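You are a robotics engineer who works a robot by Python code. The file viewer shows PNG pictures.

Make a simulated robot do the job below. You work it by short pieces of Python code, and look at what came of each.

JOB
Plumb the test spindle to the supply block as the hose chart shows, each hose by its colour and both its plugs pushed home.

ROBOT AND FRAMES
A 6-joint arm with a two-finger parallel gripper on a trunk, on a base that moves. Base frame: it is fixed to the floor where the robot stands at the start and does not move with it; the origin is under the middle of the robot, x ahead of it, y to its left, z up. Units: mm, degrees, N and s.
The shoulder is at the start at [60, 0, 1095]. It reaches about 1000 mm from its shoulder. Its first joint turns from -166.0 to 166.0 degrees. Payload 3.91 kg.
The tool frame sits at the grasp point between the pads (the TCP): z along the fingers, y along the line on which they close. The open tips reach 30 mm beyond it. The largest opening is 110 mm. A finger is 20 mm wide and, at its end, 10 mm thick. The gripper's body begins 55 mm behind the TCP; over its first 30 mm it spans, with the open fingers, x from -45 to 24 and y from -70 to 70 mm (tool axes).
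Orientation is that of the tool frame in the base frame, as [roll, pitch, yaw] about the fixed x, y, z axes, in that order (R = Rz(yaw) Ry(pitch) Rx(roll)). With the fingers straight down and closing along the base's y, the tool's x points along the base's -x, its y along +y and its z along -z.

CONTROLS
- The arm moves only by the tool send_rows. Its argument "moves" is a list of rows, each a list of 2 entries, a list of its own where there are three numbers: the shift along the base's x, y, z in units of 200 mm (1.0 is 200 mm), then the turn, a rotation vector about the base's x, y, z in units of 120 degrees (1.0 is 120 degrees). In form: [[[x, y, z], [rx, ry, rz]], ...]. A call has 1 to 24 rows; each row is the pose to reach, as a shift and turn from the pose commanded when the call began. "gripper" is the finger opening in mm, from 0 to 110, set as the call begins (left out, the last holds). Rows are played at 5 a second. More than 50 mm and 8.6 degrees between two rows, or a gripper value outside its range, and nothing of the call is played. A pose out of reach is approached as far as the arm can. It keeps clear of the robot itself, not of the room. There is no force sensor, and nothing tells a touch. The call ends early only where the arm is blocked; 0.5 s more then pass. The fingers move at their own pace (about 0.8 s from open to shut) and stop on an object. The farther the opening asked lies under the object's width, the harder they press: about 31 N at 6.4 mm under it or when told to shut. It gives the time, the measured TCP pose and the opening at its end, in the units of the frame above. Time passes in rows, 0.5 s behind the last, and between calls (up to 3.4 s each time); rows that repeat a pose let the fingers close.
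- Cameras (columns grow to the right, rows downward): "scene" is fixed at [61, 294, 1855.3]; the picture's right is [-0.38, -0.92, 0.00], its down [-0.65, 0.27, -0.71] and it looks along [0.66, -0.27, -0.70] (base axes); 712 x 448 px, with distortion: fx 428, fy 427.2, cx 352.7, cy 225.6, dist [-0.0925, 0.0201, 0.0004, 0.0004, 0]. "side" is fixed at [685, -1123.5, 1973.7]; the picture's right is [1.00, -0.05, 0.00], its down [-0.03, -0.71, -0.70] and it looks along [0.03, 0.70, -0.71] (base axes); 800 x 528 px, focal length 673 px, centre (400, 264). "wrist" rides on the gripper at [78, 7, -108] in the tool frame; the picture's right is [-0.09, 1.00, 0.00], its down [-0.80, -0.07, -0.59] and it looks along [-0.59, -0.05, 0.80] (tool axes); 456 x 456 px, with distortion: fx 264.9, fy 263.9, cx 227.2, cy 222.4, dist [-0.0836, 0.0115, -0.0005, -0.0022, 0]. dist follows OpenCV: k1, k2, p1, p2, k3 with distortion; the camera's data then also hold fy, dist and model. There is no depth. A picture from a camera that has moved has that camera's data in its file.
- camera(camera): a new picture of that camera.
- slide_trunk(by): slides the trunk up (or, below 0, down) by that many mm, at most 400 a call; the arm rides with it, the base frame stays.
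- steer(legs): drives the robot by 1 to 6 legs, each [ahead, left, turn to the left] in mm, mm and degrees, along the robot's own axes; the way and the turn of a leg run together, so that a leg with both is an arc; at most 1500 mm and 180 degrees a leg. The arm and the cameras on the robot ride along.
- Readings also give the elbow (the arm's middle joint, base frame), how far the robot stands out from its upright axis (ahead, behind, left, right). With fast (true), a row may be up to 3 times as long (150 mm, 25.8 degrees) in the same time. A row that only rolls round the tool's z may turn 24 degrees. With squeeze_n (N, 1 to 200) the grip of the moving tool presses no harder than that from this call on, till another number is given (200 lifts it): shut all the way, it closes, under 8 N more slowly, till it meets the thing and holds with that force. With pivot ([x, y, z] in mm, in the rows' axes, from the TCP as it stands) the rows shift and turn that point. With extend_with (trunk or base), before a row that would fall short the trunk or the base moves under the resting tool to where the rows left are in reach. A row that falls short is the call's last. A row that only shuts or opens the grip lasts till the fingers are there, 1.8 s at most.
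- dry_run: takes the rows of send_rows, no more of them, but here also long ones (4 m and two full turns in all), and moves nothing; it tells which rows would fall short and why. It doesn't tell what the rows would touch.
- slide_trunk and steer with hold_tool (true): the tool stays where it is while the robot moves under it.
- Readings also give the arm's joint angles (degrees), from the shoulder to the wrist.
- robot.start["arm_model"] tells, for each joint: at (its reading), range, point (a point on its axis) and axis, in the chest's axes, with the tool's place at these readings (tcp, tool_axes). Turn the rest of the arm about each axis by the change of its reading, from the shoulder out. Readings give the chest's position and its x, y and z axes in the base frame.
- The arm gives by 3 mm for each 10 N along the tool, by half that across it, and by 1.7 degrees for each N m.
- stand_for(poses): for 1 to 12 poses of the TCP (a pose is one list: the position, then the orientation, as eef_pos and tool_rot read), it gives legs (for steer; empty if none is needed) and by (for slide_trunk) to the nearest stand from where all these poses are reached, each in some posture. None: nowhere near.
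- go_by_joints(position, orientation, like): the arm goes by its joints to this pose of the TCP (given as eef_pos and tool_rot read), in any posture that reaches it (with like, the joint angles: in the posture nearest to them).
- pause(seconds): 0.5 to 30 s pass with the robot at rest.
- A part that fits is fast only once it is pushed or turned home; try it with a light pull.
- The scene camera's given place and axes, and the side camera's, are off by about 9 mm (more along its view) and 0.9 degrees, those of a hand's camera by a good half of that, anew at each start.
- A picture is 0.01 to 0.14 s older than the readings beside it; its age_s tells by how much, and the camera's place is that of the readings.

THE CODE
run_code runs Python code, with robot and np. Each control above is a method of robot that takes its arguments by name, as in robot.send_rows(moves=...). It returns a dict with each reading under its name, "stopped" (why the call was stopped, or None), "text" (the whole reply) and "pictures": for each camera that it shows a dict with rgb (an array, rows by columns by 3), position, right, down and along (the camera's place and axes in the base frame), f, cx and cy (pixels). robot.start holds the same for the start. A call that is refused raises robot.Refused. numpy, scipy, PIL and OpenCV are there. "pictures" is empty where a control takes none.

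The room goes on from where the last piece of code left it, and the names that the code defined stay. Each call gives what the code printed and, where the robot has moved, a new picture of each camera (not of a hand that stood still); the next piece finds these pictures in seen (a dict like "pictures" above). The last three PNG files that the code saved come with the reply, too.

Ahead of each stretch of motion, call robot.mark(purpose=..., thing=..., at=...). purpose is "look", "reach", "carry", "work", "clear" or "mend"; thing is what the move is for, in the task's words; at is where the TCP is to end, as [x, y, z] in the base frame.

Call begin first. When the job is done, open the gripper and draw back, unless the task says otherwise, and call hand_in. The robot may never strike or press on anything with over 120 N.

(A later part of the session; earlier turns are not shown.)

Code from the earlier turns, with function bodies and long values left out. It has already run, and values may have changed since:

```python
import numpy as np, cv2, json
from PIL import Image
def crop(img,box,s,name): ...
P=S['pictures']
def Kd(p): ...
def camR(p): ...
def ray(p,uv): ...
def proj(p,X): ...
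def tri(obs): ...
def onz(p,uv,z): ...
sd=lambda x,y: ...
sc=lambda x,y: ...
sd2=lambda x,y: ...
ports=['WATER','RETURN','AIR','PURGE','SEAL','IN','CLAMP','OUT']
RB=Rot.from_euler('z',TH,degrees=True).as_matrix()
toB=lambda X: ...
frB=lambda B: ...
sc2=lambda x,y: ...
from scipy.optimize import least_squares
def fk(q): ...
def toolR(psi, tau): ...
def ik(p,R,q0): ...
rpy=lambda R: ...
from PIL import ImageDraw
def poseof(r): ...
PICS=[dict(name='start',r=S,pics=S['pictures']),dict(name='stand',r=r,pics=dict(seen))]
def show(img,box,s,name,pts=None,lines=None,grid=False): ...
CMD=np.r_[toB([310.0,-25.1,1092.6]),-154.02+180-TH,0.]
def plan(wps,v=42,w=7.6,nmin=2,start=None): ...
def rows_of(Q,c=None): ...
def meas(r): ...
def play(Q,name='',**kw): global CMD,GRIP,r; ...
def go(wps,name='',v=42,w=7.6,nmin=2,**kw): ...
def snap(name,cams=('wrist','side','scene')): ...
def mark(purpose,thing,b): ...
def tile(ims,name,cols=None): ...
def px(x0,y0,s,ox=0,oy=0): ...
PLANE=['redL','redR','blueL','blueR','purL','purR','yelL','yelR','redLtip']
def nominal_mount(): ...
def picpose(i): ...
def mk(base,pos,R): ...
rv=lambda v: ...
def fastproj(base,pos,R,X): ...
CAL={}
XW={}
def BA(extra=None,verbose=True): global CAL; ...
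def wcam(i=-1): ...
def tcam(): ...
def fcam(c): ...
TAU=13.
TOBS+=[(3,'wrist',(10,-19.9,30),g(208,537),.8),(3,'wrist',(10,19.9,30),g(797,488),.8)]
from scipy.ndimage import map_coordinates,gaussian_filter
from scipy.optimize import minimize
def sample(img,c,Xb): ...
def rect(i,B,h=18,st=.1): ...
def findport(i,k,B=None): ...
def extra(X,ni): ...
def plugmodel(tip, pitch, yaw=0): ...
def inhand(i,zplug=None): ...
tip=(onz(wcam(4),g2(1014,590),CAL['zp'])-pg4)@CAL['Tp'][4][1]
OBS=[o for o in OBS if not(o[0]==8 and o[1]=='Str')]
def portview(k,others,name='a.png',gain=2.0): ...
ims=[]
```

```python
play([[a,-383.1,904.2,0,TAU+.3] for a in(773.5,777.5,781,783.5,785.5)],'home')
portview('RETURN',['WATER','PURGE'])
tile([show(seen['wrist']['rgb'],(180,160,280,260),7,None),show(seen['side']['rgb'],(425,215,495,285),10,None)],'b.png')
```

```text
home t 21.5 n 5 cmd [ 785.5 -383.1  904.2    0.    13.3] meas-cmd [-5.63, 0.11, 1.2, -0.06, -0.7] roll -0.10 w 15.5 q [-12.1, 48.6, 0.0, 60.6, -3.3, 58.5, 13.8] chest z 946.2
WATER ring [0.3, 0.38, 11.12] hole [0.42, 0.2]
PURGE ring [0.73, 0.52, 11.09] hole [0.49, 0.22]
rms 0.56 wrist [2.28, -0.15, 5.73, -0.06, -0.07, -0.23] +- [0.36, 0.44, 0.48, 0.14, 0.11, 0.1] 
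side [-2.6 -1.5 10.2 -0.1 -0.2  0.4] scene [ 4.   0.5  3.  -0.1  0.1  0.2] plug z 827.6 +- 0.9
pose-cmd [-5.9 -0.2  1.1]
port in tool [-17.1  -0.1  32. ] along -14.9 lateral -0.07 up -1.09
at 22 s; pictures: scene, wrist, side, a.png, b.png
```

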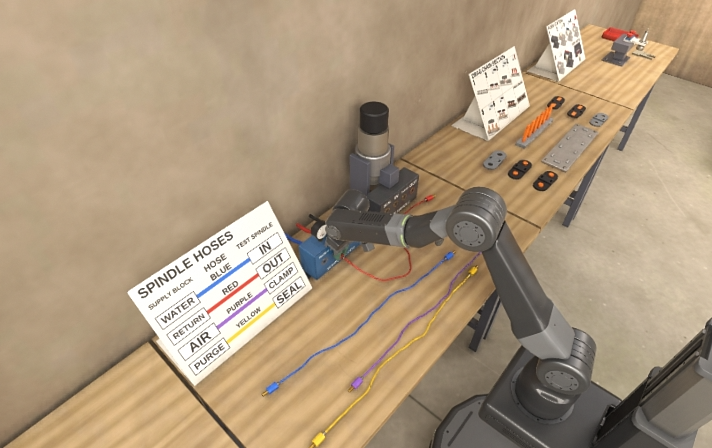

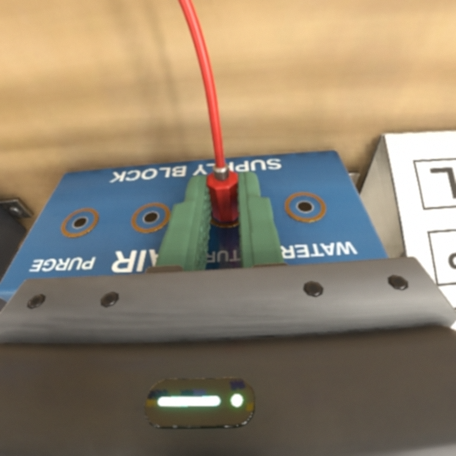

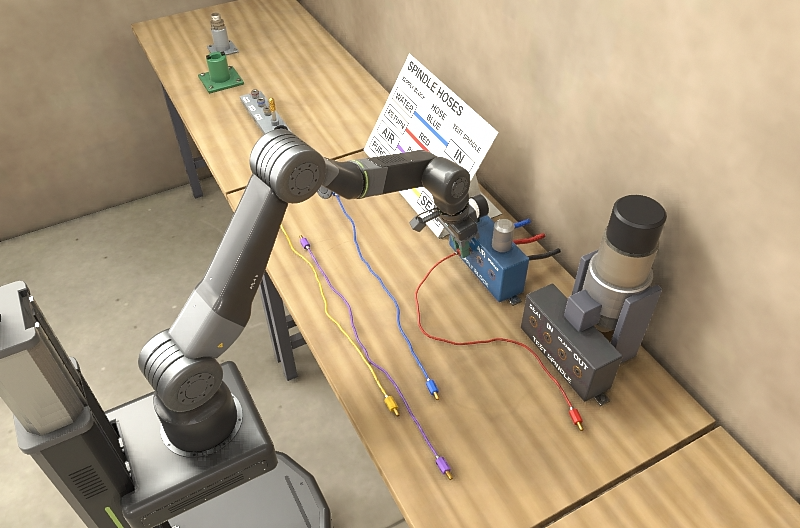

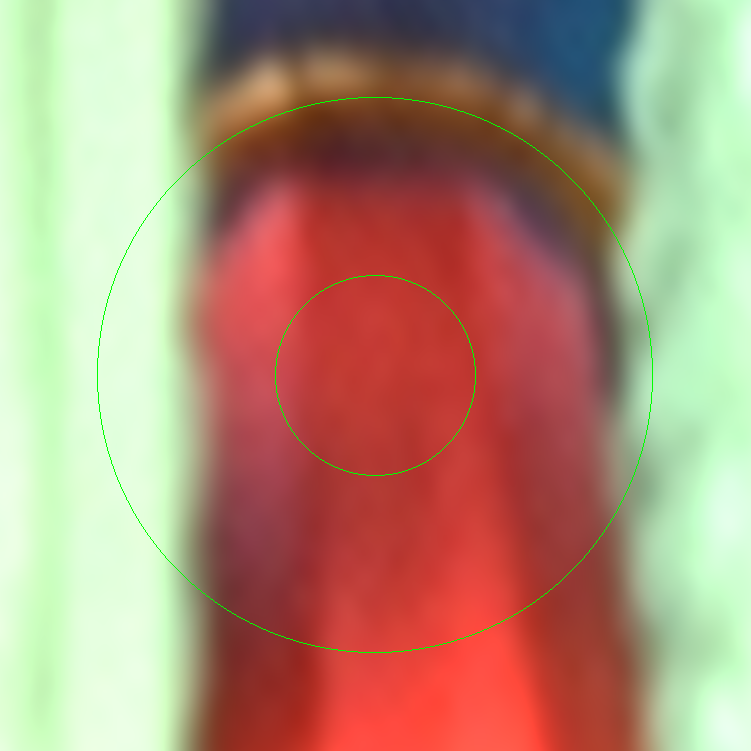

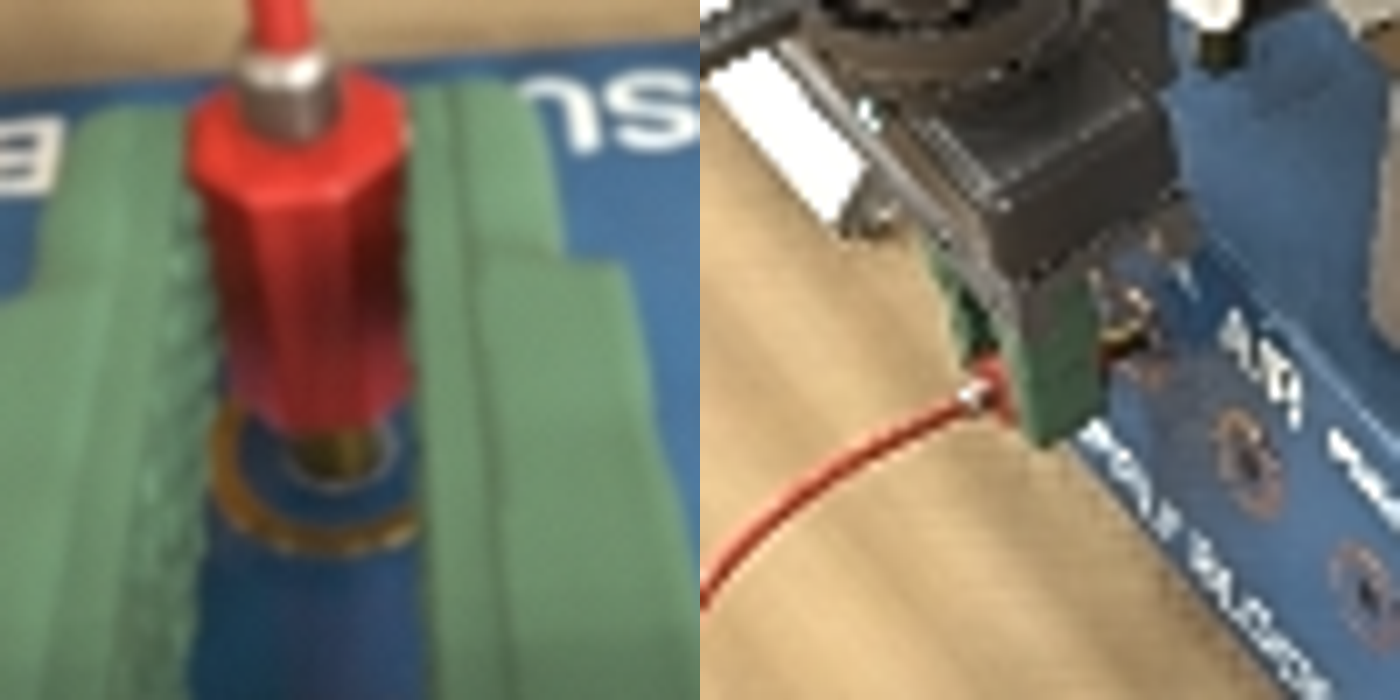

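```python
mark('work','light pull on the red plug in RETURN',[776.6,-383.1,904.4])
play([[781,-383.1,904.3,0,TAU+.1],[776.6,-383.1,904.4,0,TAU]],'pull')
portview('RETURN',['WATER','PURGE'])
```

```text
pull t 22.3 n 2 cmd [ 776.6 -383.1  904.4    0.    13. ] meas-cmd [2.95, 0.15, 0.7, -0.29, 0.3] roll -0.19 w 15.5 q [-12.2, 47.8, 0.0, 62.0, -3.5, 57.1, 14.1] chest z 944.5
WATER ring [-0.26, 0.26, 11.08] hole [-0.15, 0.12]
PURGE ring [-0.21, 0.37, 11.08] hole [-0.47, 0.05]
rms 0.56 wrist [2.25, -0.09, 5.74, -0.06, -0.07, -0.23] +- [0.36, 0.44, 0.48, 0.14, 0.11, 0.1] 
side [-2.5 -1.5 10.1 -0.1 -0.2  0.4] scene [ 4.   0.4  3.  -0.1  0.1  0.2] plug z 827.6 +- 0.9
pose-cmd [2.8 0.  0.4]
port in tool [-17.1  -0.2  31.8] along -15.0 lateral -0.18 up -0.91
at 22 s; pictures: scene, wrist, side, a.png
```

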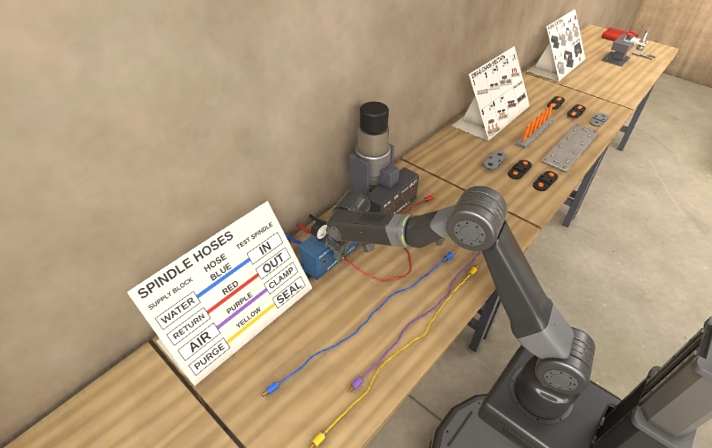

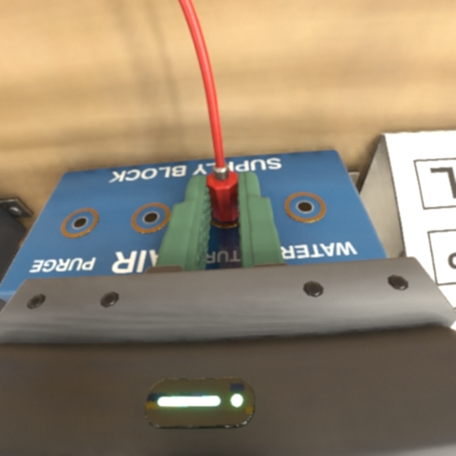

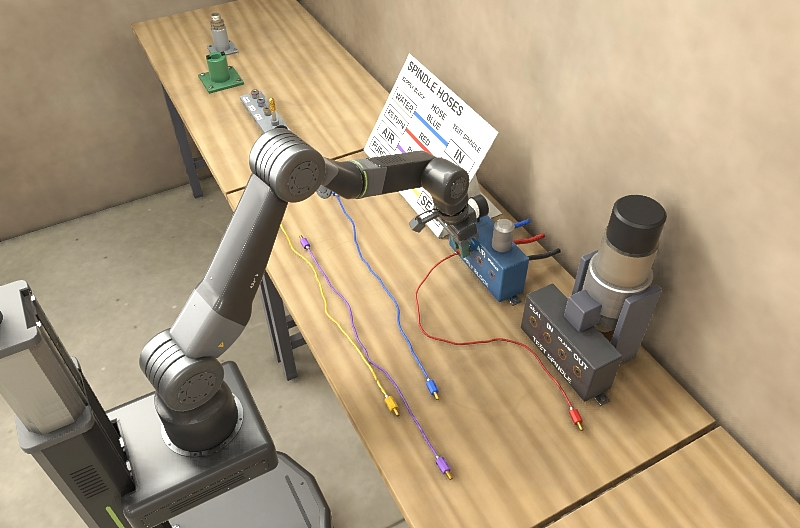

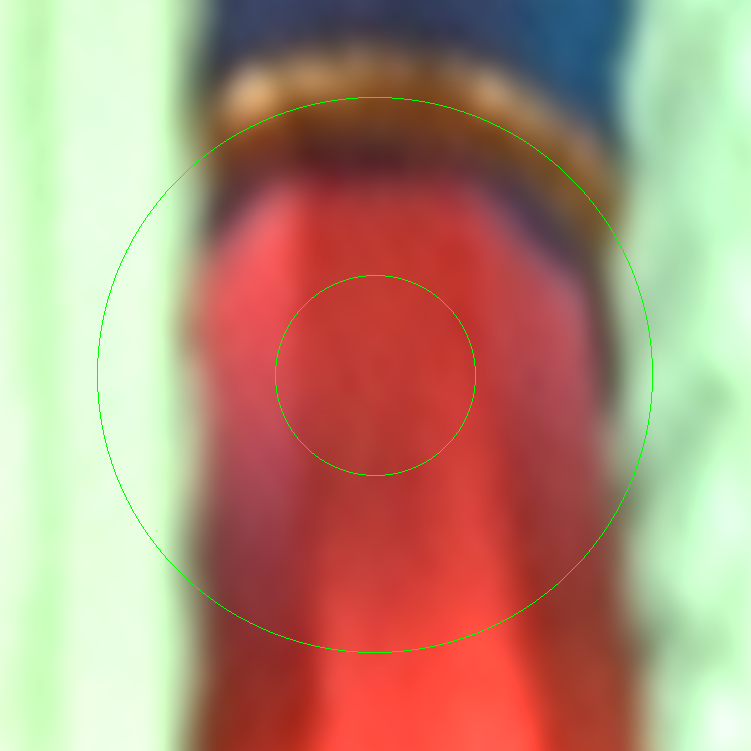

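```python
def topview(c,img,a0,a1,b0,b1,z,st):
    # rows: a from a1 (top) to a0; columns: b from b1 (left) to b0
    aa,bb=np.meshgrid(np.arange(a1,a0-1e-6,-st),np.arange(b1,b0-1e-6,-st),indexing='ij')
    return Image.fromarray(np.clip(sample(img,c,np.stack([aa,bb,np.full_like(aa,z)],-1)),0,255).astype('uint8'))
def gridded(c,img,ac,bc,h=50,st=.16,z=None):
    I=topview(c,img,ac-h,ac+h,bc-h,bc+h,z or CAL['zp'],st);d=ImageDraw.Draw(I)
    for a in range(int(np.ceil((ac-h)/10)*10),int(ac+h)+1,10): y=(ac+h-a)/st;d.line([0,y,8,y],fill=(0,0,0));d.text((10,y-5),str(a),fill=(0,0,0))
    for b in range(int(np.ceil((bc-h)/10)*10),int(bc+h)+1,10): x=(bc+h-b)/st;d.line([x,0,x,8],fill=(0,0,0));d.text((x-10,10),str(b),fill=(0,0,0))
    return I
pc=snap('room',('wrist','side','scene'))
tile([gridded(fcam(c),pc[c]['rgb'],760,-830,h=60,st=.2) for c in('side','scene')],'a.png')
for k,(a,b) in {'sp_tr':(sd(698,758),sc(794,125)),'sp_br':(sd(660,884),sc(786,232)),'cube':(sd(592,474),sc(648,126)),'cyl':(sd(335,180),sc(415,283)),'gauge':(sd(217,110),sc(313,409))}.items(): print(k,toB(tri([(fcam('side'),a),(fcam('scene'),b)])[0]))
```

```text
sp_tr [ 804.  -814.2  925.7]
sp_br [ 801.6 -817.9  825.7]
cube [ 834.8 -683.2  982.6]
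cyl [ 836.6 -457.3  995.4]
gauge [ 826.7 -357.   972.3]
at 22 s; pictures: a.png
```

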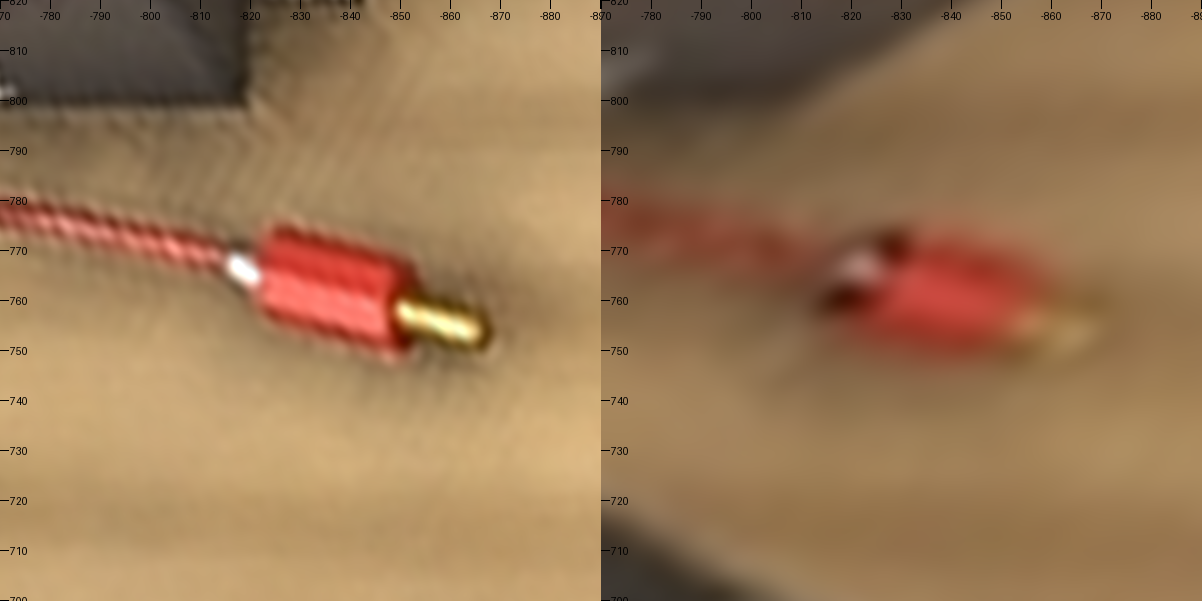

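```python
tc=tcam()
for u in [(26,280),(414,258),(0,313),(452,318),(0,345),(452,326)]:
    o,v=ray(tc,u);print(u,o+v*(24-o[0])/v[0],o+v*(-55-o[2])/v[2])
mark('clear','red plug in RETURN',[765,-385,950])
play([[779,-383.1,904.6,0,TAU],[779,-383.1,904.8,0,TAU]],'release',gripper=110)
mark('reach','red hose, its plug for the test spindle',[725,-829,853])
go([[768,-386,942,0,TAU],[722,-560,985,-38,TAU],[714,-760,962,-80,TAU],[718,-818,912,-90,TAU]],'pre redR')
pc=snap('pre redR');i=len(PICS)-1
show(pc['wrist']['rgb'],(0,0,456,300),3,'a.png',proj(wcam(),[XW[k] for k in ports[5:]]));
gridded(wcam(),pc['wrist']['rgb'],755,-830,h=60,st=.15).save('b.png')
show(pc['side']['rgb'],(400,200,560,360),5,'c.png');
```

```text
(26, 280) [ 24.  -52.4 -56.2] [ 22.7 -53.9 -55. ]
(414, 258) [ 24.   52.7 -56.2] [ 22.8  53.8 -55. ]
(0, 313) [ 24.  -52.7 -67.2] [  7.  -73.6 -55. ]
(452, 318) [ 24.   51.4 -74. ] [ -8.8  79.2 -55. ]
(0, 345) [ 24.  -46.5 -75.8] [-14.  -88.3 -55. ]
(452, 326) [ 24.   50.2 -75.8] [-14.2  81.7 -55. ]
release t 23.4 n 2 cmd [ 779.  -383.1  904.8    0.    13. ] meas-cmd [0.24, 0.19, 0.9, -0.06, 0.0] roll -0.10 w 110.1 q [-12.1, 48.0, 0.0, 61.6, -3.5, 57.6, 14.0] chest z 945.6
pre redR t 27.3 n 15 cmd [ 718. -818.  912.  -90.   13.] meas-cmd [0.54, -0.1, 1.2, -0.14, 0.1] roll -0.00 w 110.1 q [23.1, 56.2, 0.0, 46.2, -12.6, 72.8, 70.5] chest z 945.4
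at 27 s; pictures: scene, wrist, side, a.png, b.png, c.png
```

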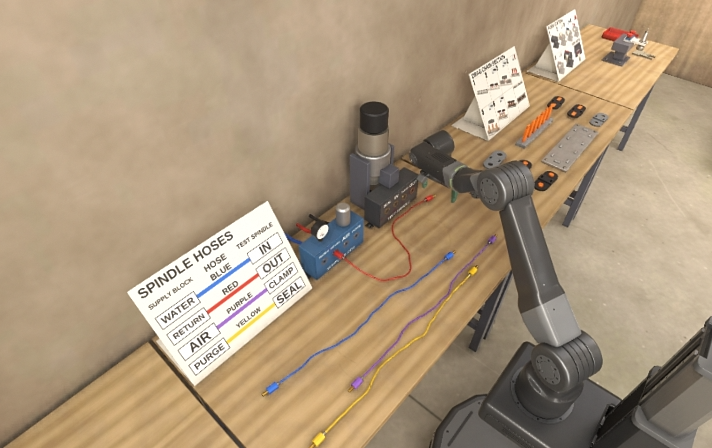

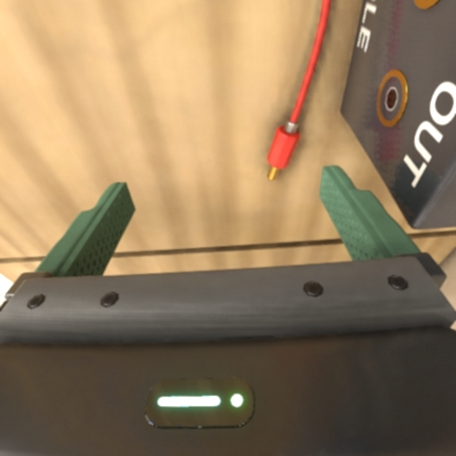

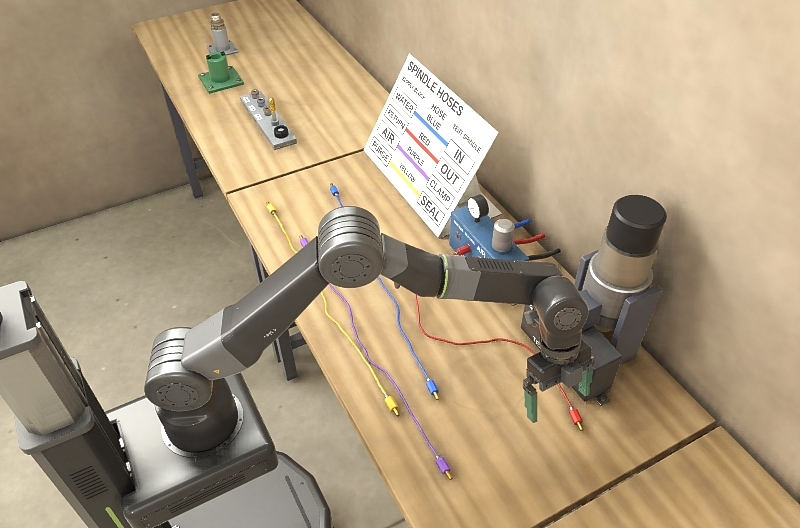

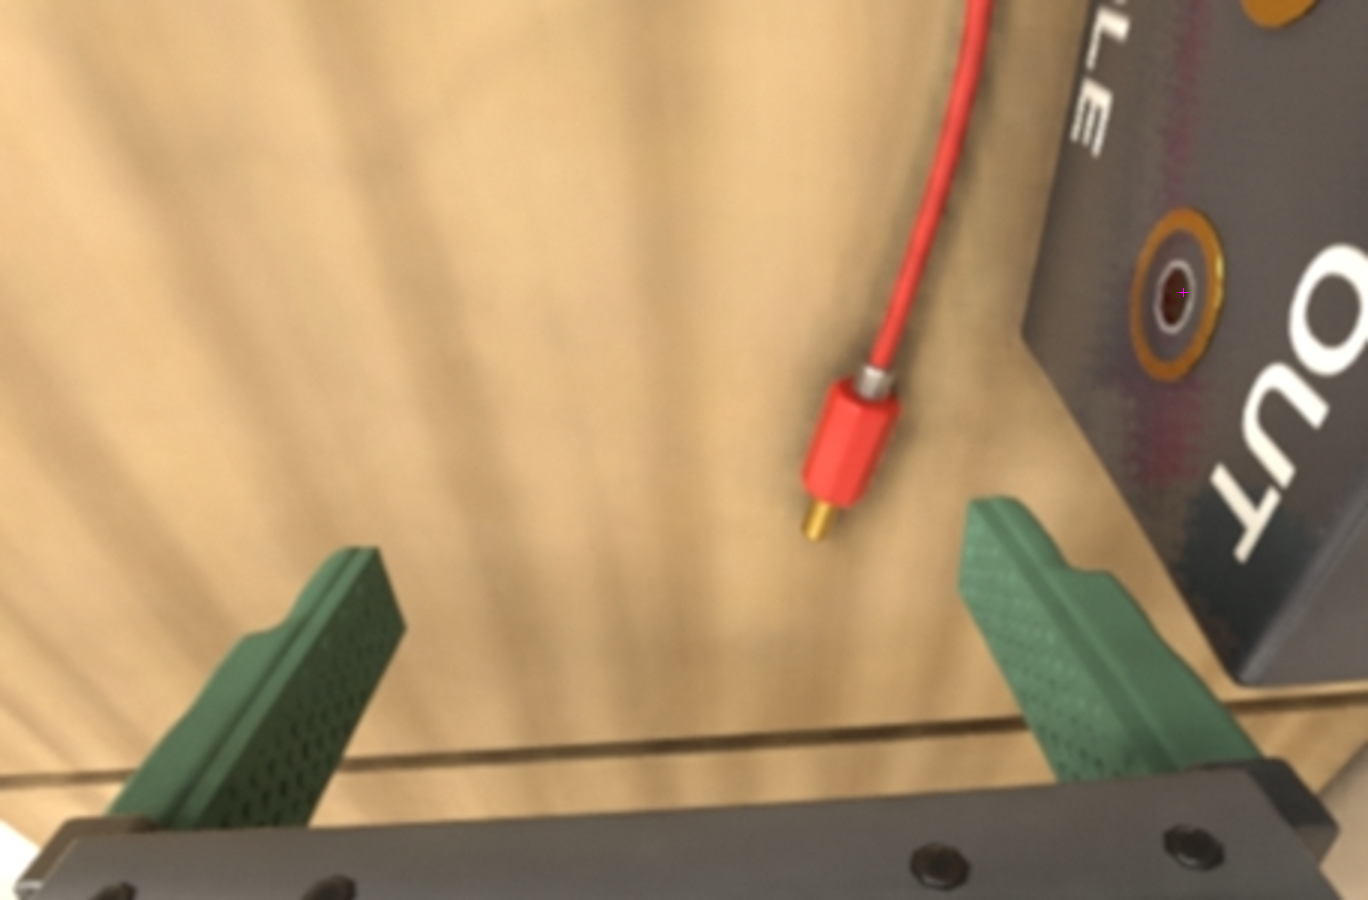

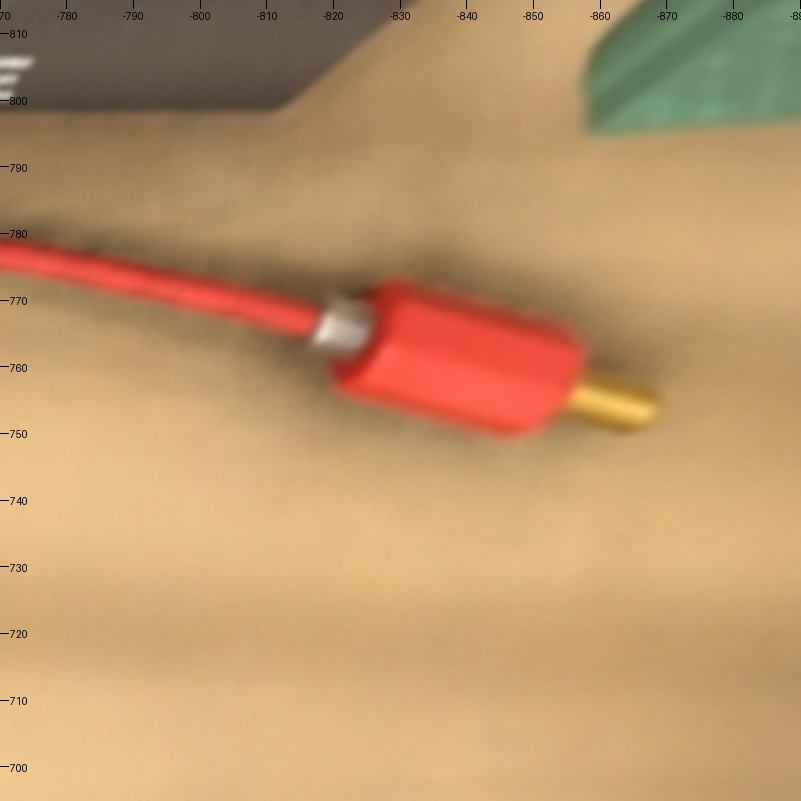

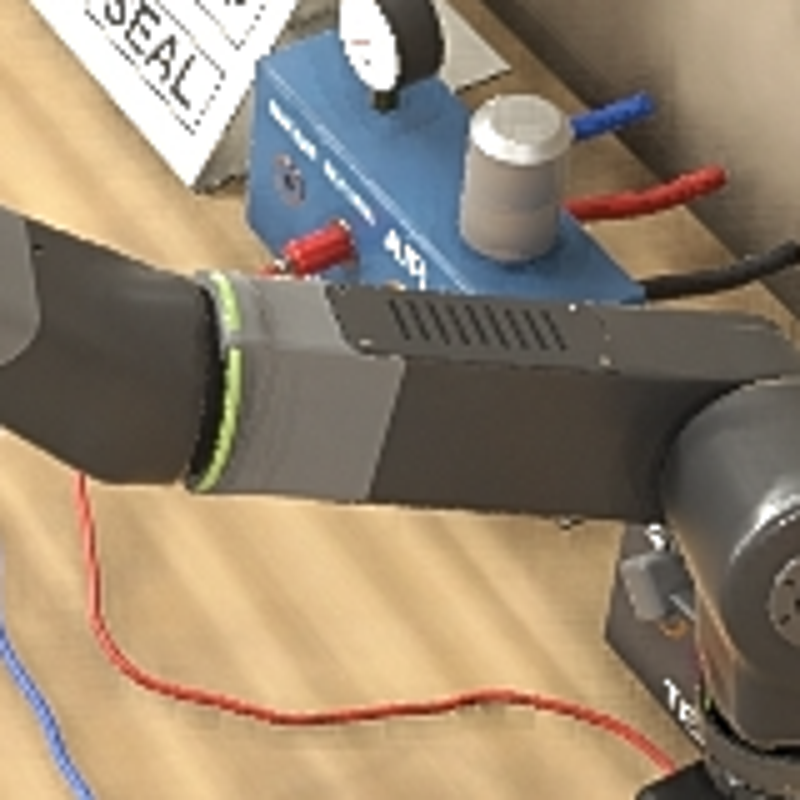

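```python
uv,I=findport(i,'OUT');OBS.append((i,'OUT',tuple(uv),.35));s=BA(extra,False);print(toB(XW['OUT']))
go([[727,-828,880,-92,TAU],[729,-829.6,853,-92,TAU]],'down redR',v=26,gripper=100)
play([CMD],'sweep',gripper=24)
pc=snap('swept redR',('wrist',))
gridded(wcam(),pc['wrist']['rgb'],730,-840,h=45,st=.12).save('b.png')
L,d,up=plugmodel(tip,13)
show(pc['wrist']['rgb'],(180,150,280,250),8,'a.png',None,[proj(tcam(),l) for l in L]);
```

```text
OUT ring [1.9, 2.82, 11.44] hole [1.69, 2.26]
rms 0.55 wrist [2.28, 0.0, 5.55, -0.07, -0.09, -0.2] +- [0.36, 0.44, 0.46, 0.14, 0.11, 0.1] 
side [-3.5 -0.4 10.3 -0.1 -0.2  0.4] scene [ 3.4 -0.   2.5 -0.1  0.2  0.3] plug z 827.8 +- 0.9
[ 800.6 -779.9  878. ]
down redR t 28.6 n 4 cmd [ 729.  -829.6  853.   -92.    13. ] meas-cmd [-0.52, -0.15, 1.5, 0.11, 0.0] roll -0.19 w 99.8 q [23.7, 61.8, 0.0, 44.9, -12.9, 69.1, 72.7] chest z 945.5
sweep t 29.5 n 1 cmd [ 729.  -829.6  853.   -92.    13. ] meas-cmd [-1.02, 0.42, 1.1, 0.04, 0.1] roll -0.10 w 23.8 q [23.6, 61.6, 0.0, 45.3, -13.0, 68.7, 72.8] chest z 945.4
at 30 s; pictures: scene, wrist, side, b.png, a.png
```

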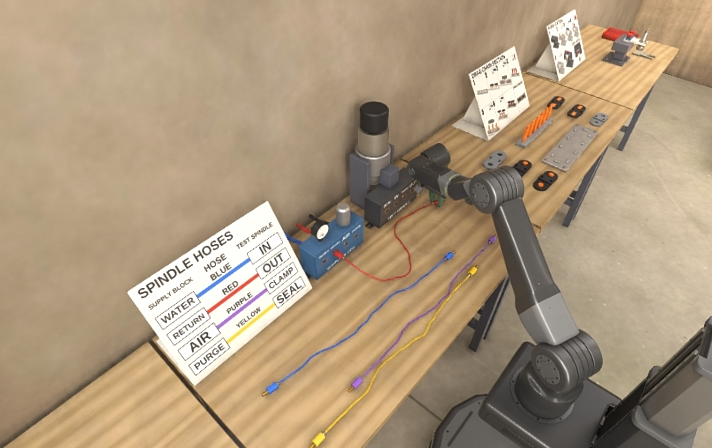

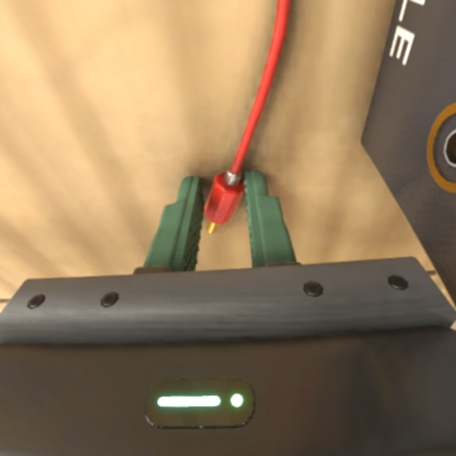

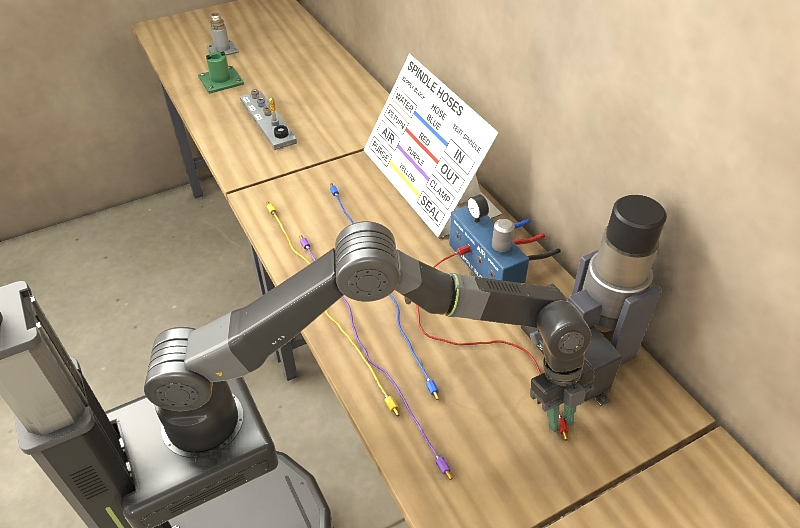

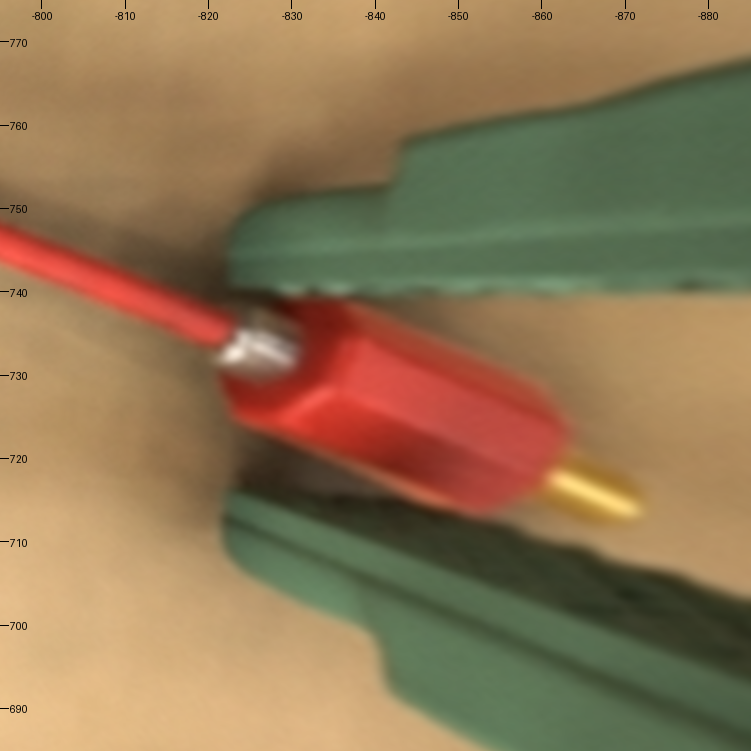

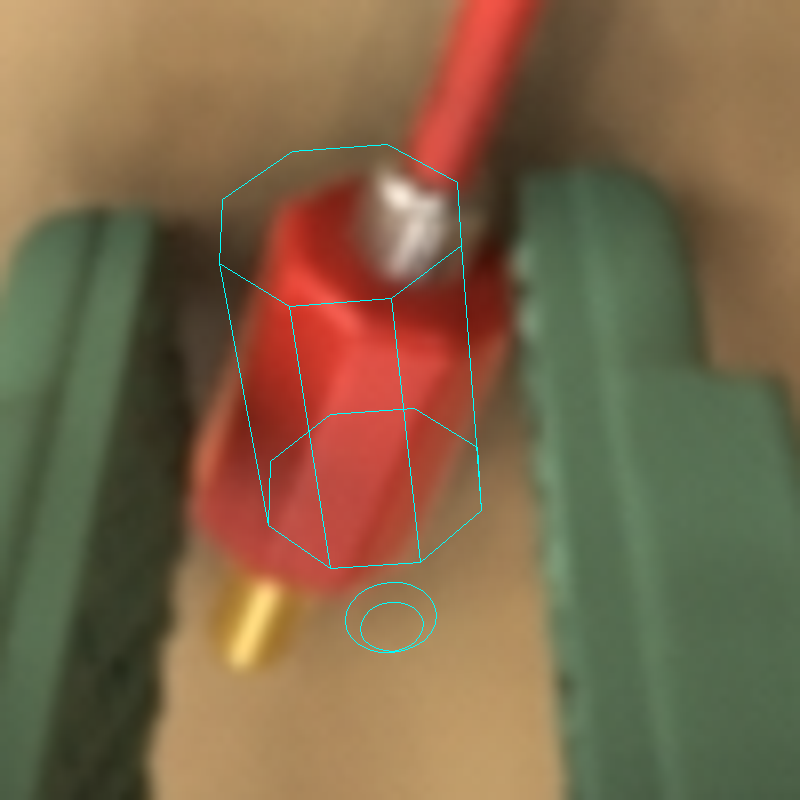

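```python
play([[728.8,-830.3,853,-98.5,TAU],[728.6,-831.8,853,-105,TAU],[728.5,-833,853,-109.5,TAU]],'square')
pc0=snap('square redR',('wrist',))
play([CMD],'shut',gripper=0)
pc=snap('held redR',('wrist',))
tile([show(p_['wrist']['rgb'],(180,150,280,250),7,None,None,[proj(tcam(),l) for l in L]) for p_ in(pc0,pc)],'a.png')
```

```text
square t 30.5 n 3 cmd [ 728.5 -833.   853.  -109.5   13. ] meas-cmd [0.27, -0.99, -1.4, -0.06, -0.1] roll -0.10 w 23.8 q [23.7, 64.2, 0.0, 40.3, -13.4, 75.0, 89.6] chest z 945.4
shut t 31.3 n 1 cmd [ 728.5 -833.   853.  -109.5   13. ] meas-cmd [0.58, -0.81, -1.4, -0.16, -0.1] roll -0.10 w 15.4 q [23.7, 64.3, 0.0, 40.2, -13.4, 75.1, 89.6] chest z 945.4
at 31 s; pictures: scene, wrist, side, a.png
```

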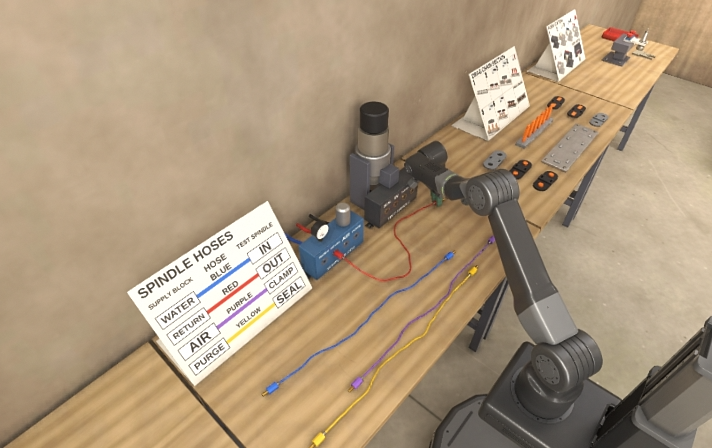

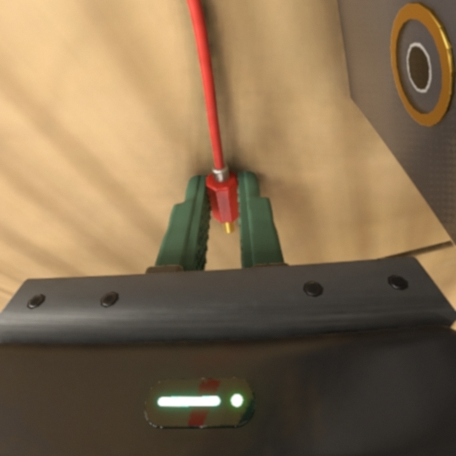

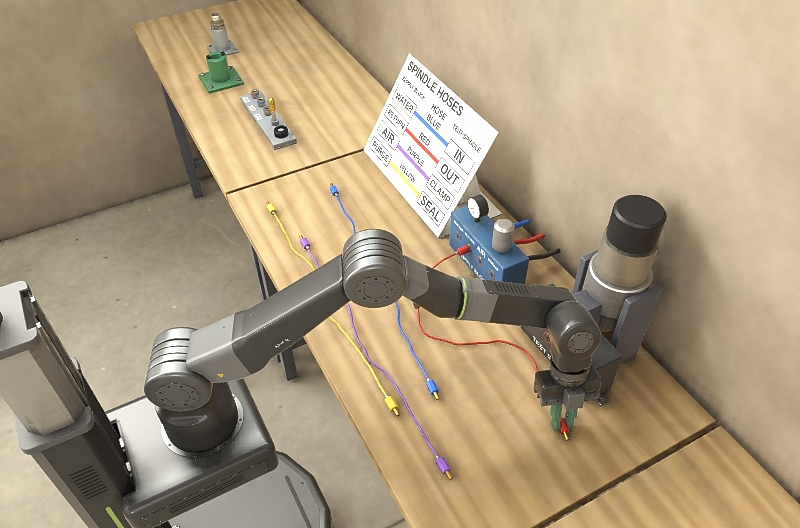

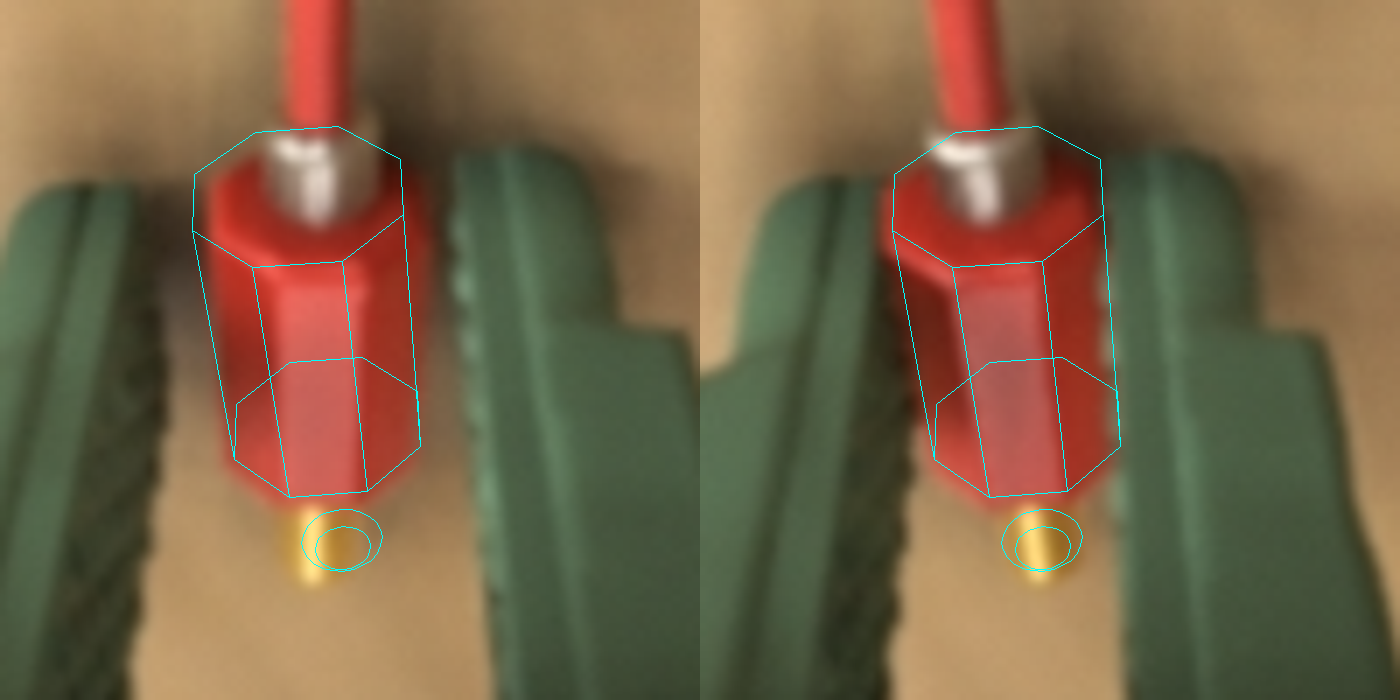

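```python
ig=len(PICS)-1
uv,I=findport(ig,'OUT');OBS.append((ig,'OUT',tuple(uv),.6));s=BA(extra,False);print(toB(XW['OUT']))
def front_in_tool(ig,u):
    # u: pixel of the middle of the body's front top edge, plug still on the bench; gives the centre of its front face
    p,R=CAL['Tp'].get(ig) or picpose(ig);X=onz(wcam(ig),u,CAL['zp']+8)-[0,0,8];return (X-p)@R
print('first plug',front_in_tool(5,(227.7,221.0)),front_in_tool(4,px(170,130,6)(296,549)),'seated (-17.1,-.15,31.8)')
F=front_in_tool(ig,px(180,150,7,700)(1027,508));print('this plug',F,toB(CAL['Tp'][ig][0])-CMD[:3])
def tcp_for(k,F,gap,tau=TAU):
    # TCP (bench frame) with the pin's end `gap` before the port
    R=RB.T@toolR(0,tau);return toB(XW[k])-R@F-[15.5+gap,0,0]
t=tcp_for('OUT',F,12);print(t)
mark('carry','red hose plug to OUT on the test spindle',t)
go([[722,-830,885,-100,TAU],[700,-812,920,-60,TAU],[712,-786,910,-12,TAU],[730,t[1],t[2],0,TAU],[t[0],t[1],t[2]-.3,0,TAU]],'pre OUT',v=26)
def portview(k,others,F,gain=1.8,hole=None):
    pc=snap('at '+k,('wrist',));i=len(PICS)-1
    for o in others:
        uv,I=findport(i,o);OBS.append((i,o,tuple(uv),.3))
    return portshow(k,F,gain)
def portshow(k,F,gain=1.8,pitch=TAU):
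    i=len(PICS)-1;BA(extra,False);p,R=CAL['Tp'][i];print('pose-cmd',np.round(toB(p)-CMD[:3],2).tolist(),'port',toB(XW[k]))
    B=toB(XW[k]);im,gg=rect(i,B,h=15,st=.04)
    I=Image.fromarray(np.clip(im*gain,0,255).astype('uint8'));d=ImageDraw.Draw(I)
    for rr in(4,11.1): d.ellipse([(15-rr)/.04,(15-rr)/.04,(15+rr)/.04,(15+rr)/.04],outline=(0,255,0))
    L,d,up=plugmodel2(F,pitch);pt=(XW[k]-p)@R;tp=F+15.5*d
    print('port in tool',pt,'gap %.1f  port left of pin %.2f  port above pin %.2f'%((pt-tp)@d,pt[1]-tp[1],(pt-tp)@up))
    J=show(np.clip(PICS[i]['pics']['wrist']['rgb']*1.3,0,255).astype('uint8'),(185,165,270,258),8,None,proj(tcam(),[tp+d*((pt-tp)@d)]),[proj(tcam(),l) for l in L])
    tile([I,J],'a.png');return np.array([(pt-tp)@d,pt[1]-tp[1],(pt-tp)@up])
def plugmodel2(F,pitch=TAU):
    t=np.radians(pitch);d=np.array([-np.cos(t),0,np.sin(t)]);y=np.array([0,1.,0]);up=np.array([-np.sin(t),0,-np.cos(t)])
    an=np.radians(22.5+45*np.arange(9));oc=8.66*(np.outer(np.cos(an),y)+np.outer(np.sin(an),up));a2=np.linspace(0,np.pi,15);ci=np.outer(np.cos(a2),y)+np.outer(np.sin(a2),up)
    return [F+oc[:4],F-d*26+oc[:4],F+16*d+3.5*ci],d,up
pc=snap('pre OUT',('wrist',))
show(pc['wrist']['rgb'],(0,100,456,300),3,'b.png',proj(wcam(),[XW[k] for k in ports[4:]]));
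```

```text
OUT ring [1.2, 2.12, 11.8] hole [1.05, 1.64]
rms 0.55 wrist [2.35, -0.04, 5.5, -0.1, -0.11, -0.2] +- [0.36, 0.42, 0.45, 0.14, 0.1, 0.1] 
side [-4.  -0.2 10.9 -0.1 -0.2  0.5] scene [ 3.3 -0.1  2.7 -0.1  0.2  0.3] plug z 828.0 +- 0.9
[ 800.  -779.8  878.1]
first plug [-15.7   0.7  30.1] [-15.1  -4.5  29.9] seated (-17.1,-.15,31.8)
this plug [-15.   -0.1  28.2] [ 1.  -0.3 -0.9]
[ 751.5 -779.7  902.2]
pre OUT t 35.1 n 17 cmd [ 751.5 -779.7  901.9    0.    13. ] meas-cmd [-1.43, -0.85, 0.12, -0.26, 0.1] roll -0.10 w 15.3 q [24.1, 55.2, 0.0, 46.7, 5.6, 66.0, -25.3] chest z 945.4
at 35 s; pictures: scene, wrist, side, b.png
```

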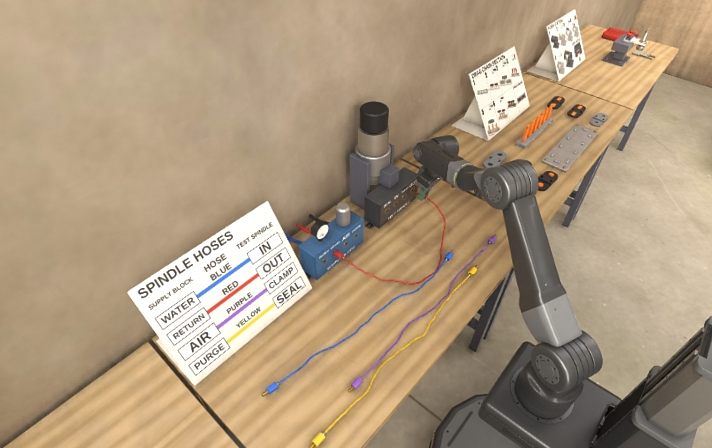

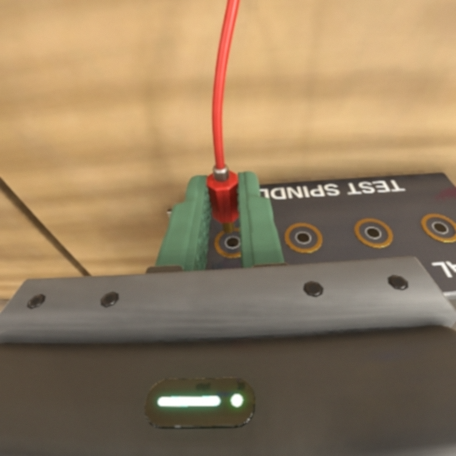

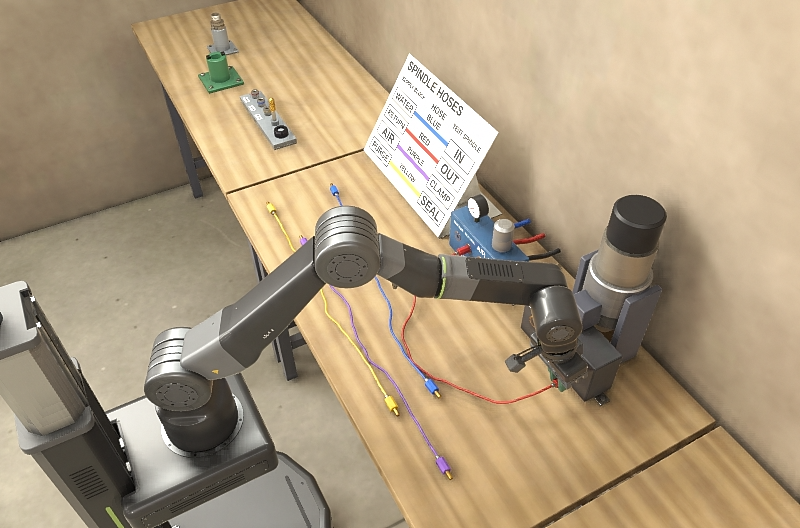

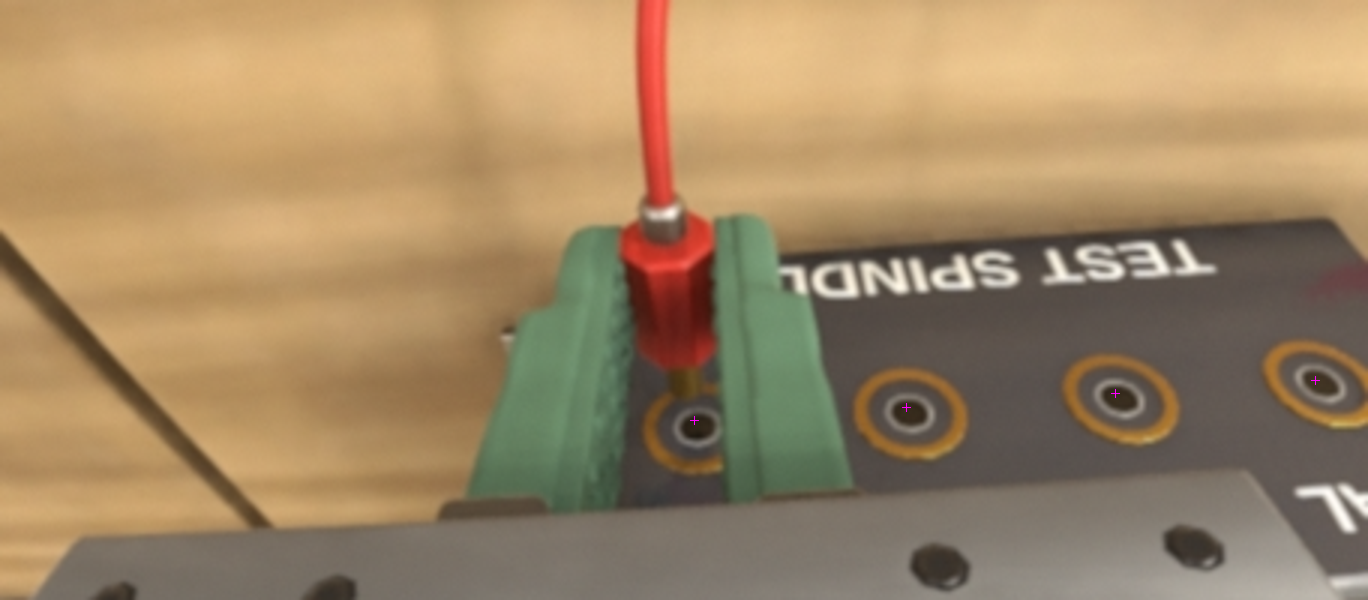

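```python
import inspect
i=len(PICS)-1
for o in('CLAMP','IN','SEAL'):
    uv,I=findport(i,o);OBS.append((i,o,tuple(uv),.3))
def findhole(i,k):
    B=toB(XW[k]);im,g=rect(i,B);l=gaussian_filter(im.sum(-1),2);an=np.linspace(0,2*np.pi,90,endpoint=False)
    def at(m,cx,cy,rr): return map_coordinates(m,[(cy+rr*np.sin(an)-g[0])/.1,(cx+rr*np.cos(an)-g[0])/.1],order=1).mean()
    c=lambda v:at(l,*v,3.)-at(l,*v,5.)
    b=min((c((x,y)),x,y) for x in np.arange(-3,3.1,.5) for y in np.arange(-3,3.1,.5))[1:]
    s2=minimize(c,b,method='Nelder-Mead',options=dict(initial_simplex=np.array(b)+np.vstack([np.zeros(2),.4*np.eye(2)]))).x
    print(k,'hole',np.round(s2,2).tolist());return proj(wcam(i),frB(B+[0,-s2[0],-s2[1]-.2]))[0]
OBS.append((i,'OUT',tuple(findhole(i,'OUT')),.3))
def BA(extra=None,verbose=False):
    global CAL
    t0,R0=nominal_mount();used=sorted({o[0] for o in OBS if not isinstance(o[0],str)}|{o[0] for o in TOBS});pp={i:picpose(i) for i in used}
    names=sorted({o[1] for o in OBS});ni={k:i for i,k in enumerate(names)};X0=[XW[k] for k in names]
    n0=19;n1=n0+6*len(used);Rf={c:camR(P[c]) for c in('side','scene')}
    def unpack(x):
        C={'wrist':(t0+R0@x[0:3],R0@rv(x[3:6]))}
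        for j,c in enumerate(('side','scene')): C[c]=(P[c]['position']+Rf[c]@x[6+6*j:9+6*j],Rf[c]@rv(x[9+6*j:12+6*j]))
        D=x[n0:n1].reshape(-1,6);RR=rv(D[:,3:])
        return C,{i:(pp[i][0]+D[j,:3],pp[i][1]@RR[j]) for j,i in enumerate(used)},x[n1:].reshape(-1,3)
    keys=list({o[0] for o in OBS});G={c:(np.array([ni[o[1]] for o in OBS if o[0]==c]),np.array([o[2] for o in OBS if o[0]==c]),np.array([o[3] for o in OBS if o[0]==c])[:,None]) for c in keys}
    def res(x):
        C,Tp,X=unpack(x);out=[]
        for c in keys:
            ii,uv,sg=G[c]
            if isinstance(c,str): e=fastproj(P[c],*C[c],X[ii])
            else: p,R=Tp[c];e=fastproj(P['wrist'],p+R@C['wrist'][0],R@C['wrist'][1],X[ii])
            out.append(((e-uv)/sg).ravel())
        for i,c,Xt,uv,sg in TOBS:
            p,R=Tp[i];Xt=np.array(Xt,float);out.append(((fastproj(P[c],*C[c],Xt if c=='wrist' else p+R@Xt)-uv)/sg).ravel())
        out.append(x[:18]/np.r_[2.5,2.5,5,.4,.4,.4,[5,5,9,.6,.6,.6]*2]);out.append((x[n0:n1].reshape(-1,6)/[.55,.55,.55,.08,.08,.08]).ravel())
        out.append(np.array([(X[ni[k],2]-x[18])/.5 for k in PLANE if k in ni]))
        for grp in(ports[:4],ports[4:]):
            z=np.array([X[ni[k],2] for k in grp]);out.append((z-z.mean())/.15)
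        out.append(extra(X,ni));return np.concatenate(out)
    x0=np.r_[np.zeros(n1),np.ravel(X0)];x0[18]=827.5
    s=least_squares(res,x0,loss='soft_l1',f_scale=2.,x_scale='jac');C,Tp,X=unpack(s.x)
    CAL=dict(C=C,Tp=Tp,zp=s.x[18]);XW.update({k:X[ni[k]] for k in names})
    print('rms %.2f'%np.sqrt(np.mean(s.fun**2)),'wrist',np.round(s.x[:6],2).tolist(),'plug z %.1f'%s.x[18])
    if verbose:
        for k in ports: print(k,toB(XW[k]))
    return s
s=BA(extra,True)
for j in(11,12,13): p,R=CAL['Tp'][j];print('seated',(XW['RETURN']-p)@R)
print('first',front_in_tool(5,(227.7,221.0)));F=front_in_tool(ig,px(180,150,7,700)(1027,508));print('this',F,toB(CAL['Tp'][ig][0])-PICS[ig]['cmd'][:3])
e=portshow('OUT',F)
for j,k in((14+1,'OUT'),(ig,'OUT')): findport(j,k)
```

```text
CLAMP ring [-0.55, -1.21, 11.03] hole [-0.38, -1.45]
IN ring [-0.71, -0.98, 11.05] hole [-0.4, -1.21]
SEAL ring [-1.24, -0.76, 11.17] hole [-0.76, -0.86]
OUT hole [-0.69, -1.63]
rms 0.55 wrist [2.45, -0.1, 5.31, -0.11, -0.14, -0.19] plug z 828.2
WATER [ 802.9 -335.4  878.3]
RETURN [ 802.9 -383.4  878.3]
AIR [ 802.9 -431.4  878.2]
PURGE [ 802.8 -479.4  878.2]
SEAL [ 800.2 -635.3  879.1]
IN [ 800.1 -683.3  879.1]
CLAMP [ 800.  -731.3  879.1]
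OUT [ 799.8 -779.3  879.1]
seated [-27.5  -0.   33.7]
seated [-16.8  -0.   31.6]
seated [-16.8  -0.1  31.3]
first [-15.5   0.7  29.8]
this [-14.9  -0.   28. ] [ 1.1 -0.3 -0.8]
rms 0.55 wrist [2.45, -0.1, 5.31, -0.11, -0.14, -0.19] plug z 828.2
pose-cmd [-0.98, -0.76, -0.22] port [ 799.8 -779.3  879.1]
port in tool [-42.9   1.5  33.2] gap 12.9  port left of pin 1.50  port above pin 1.25
OUT ring [-0.0, 0.01, 11.08] hole [-0.19, -0.52]
OUT ring [0.03, 0.08, 11.24] hole [-0.06, -0.35]
at 35 s; pictures: a.png
```

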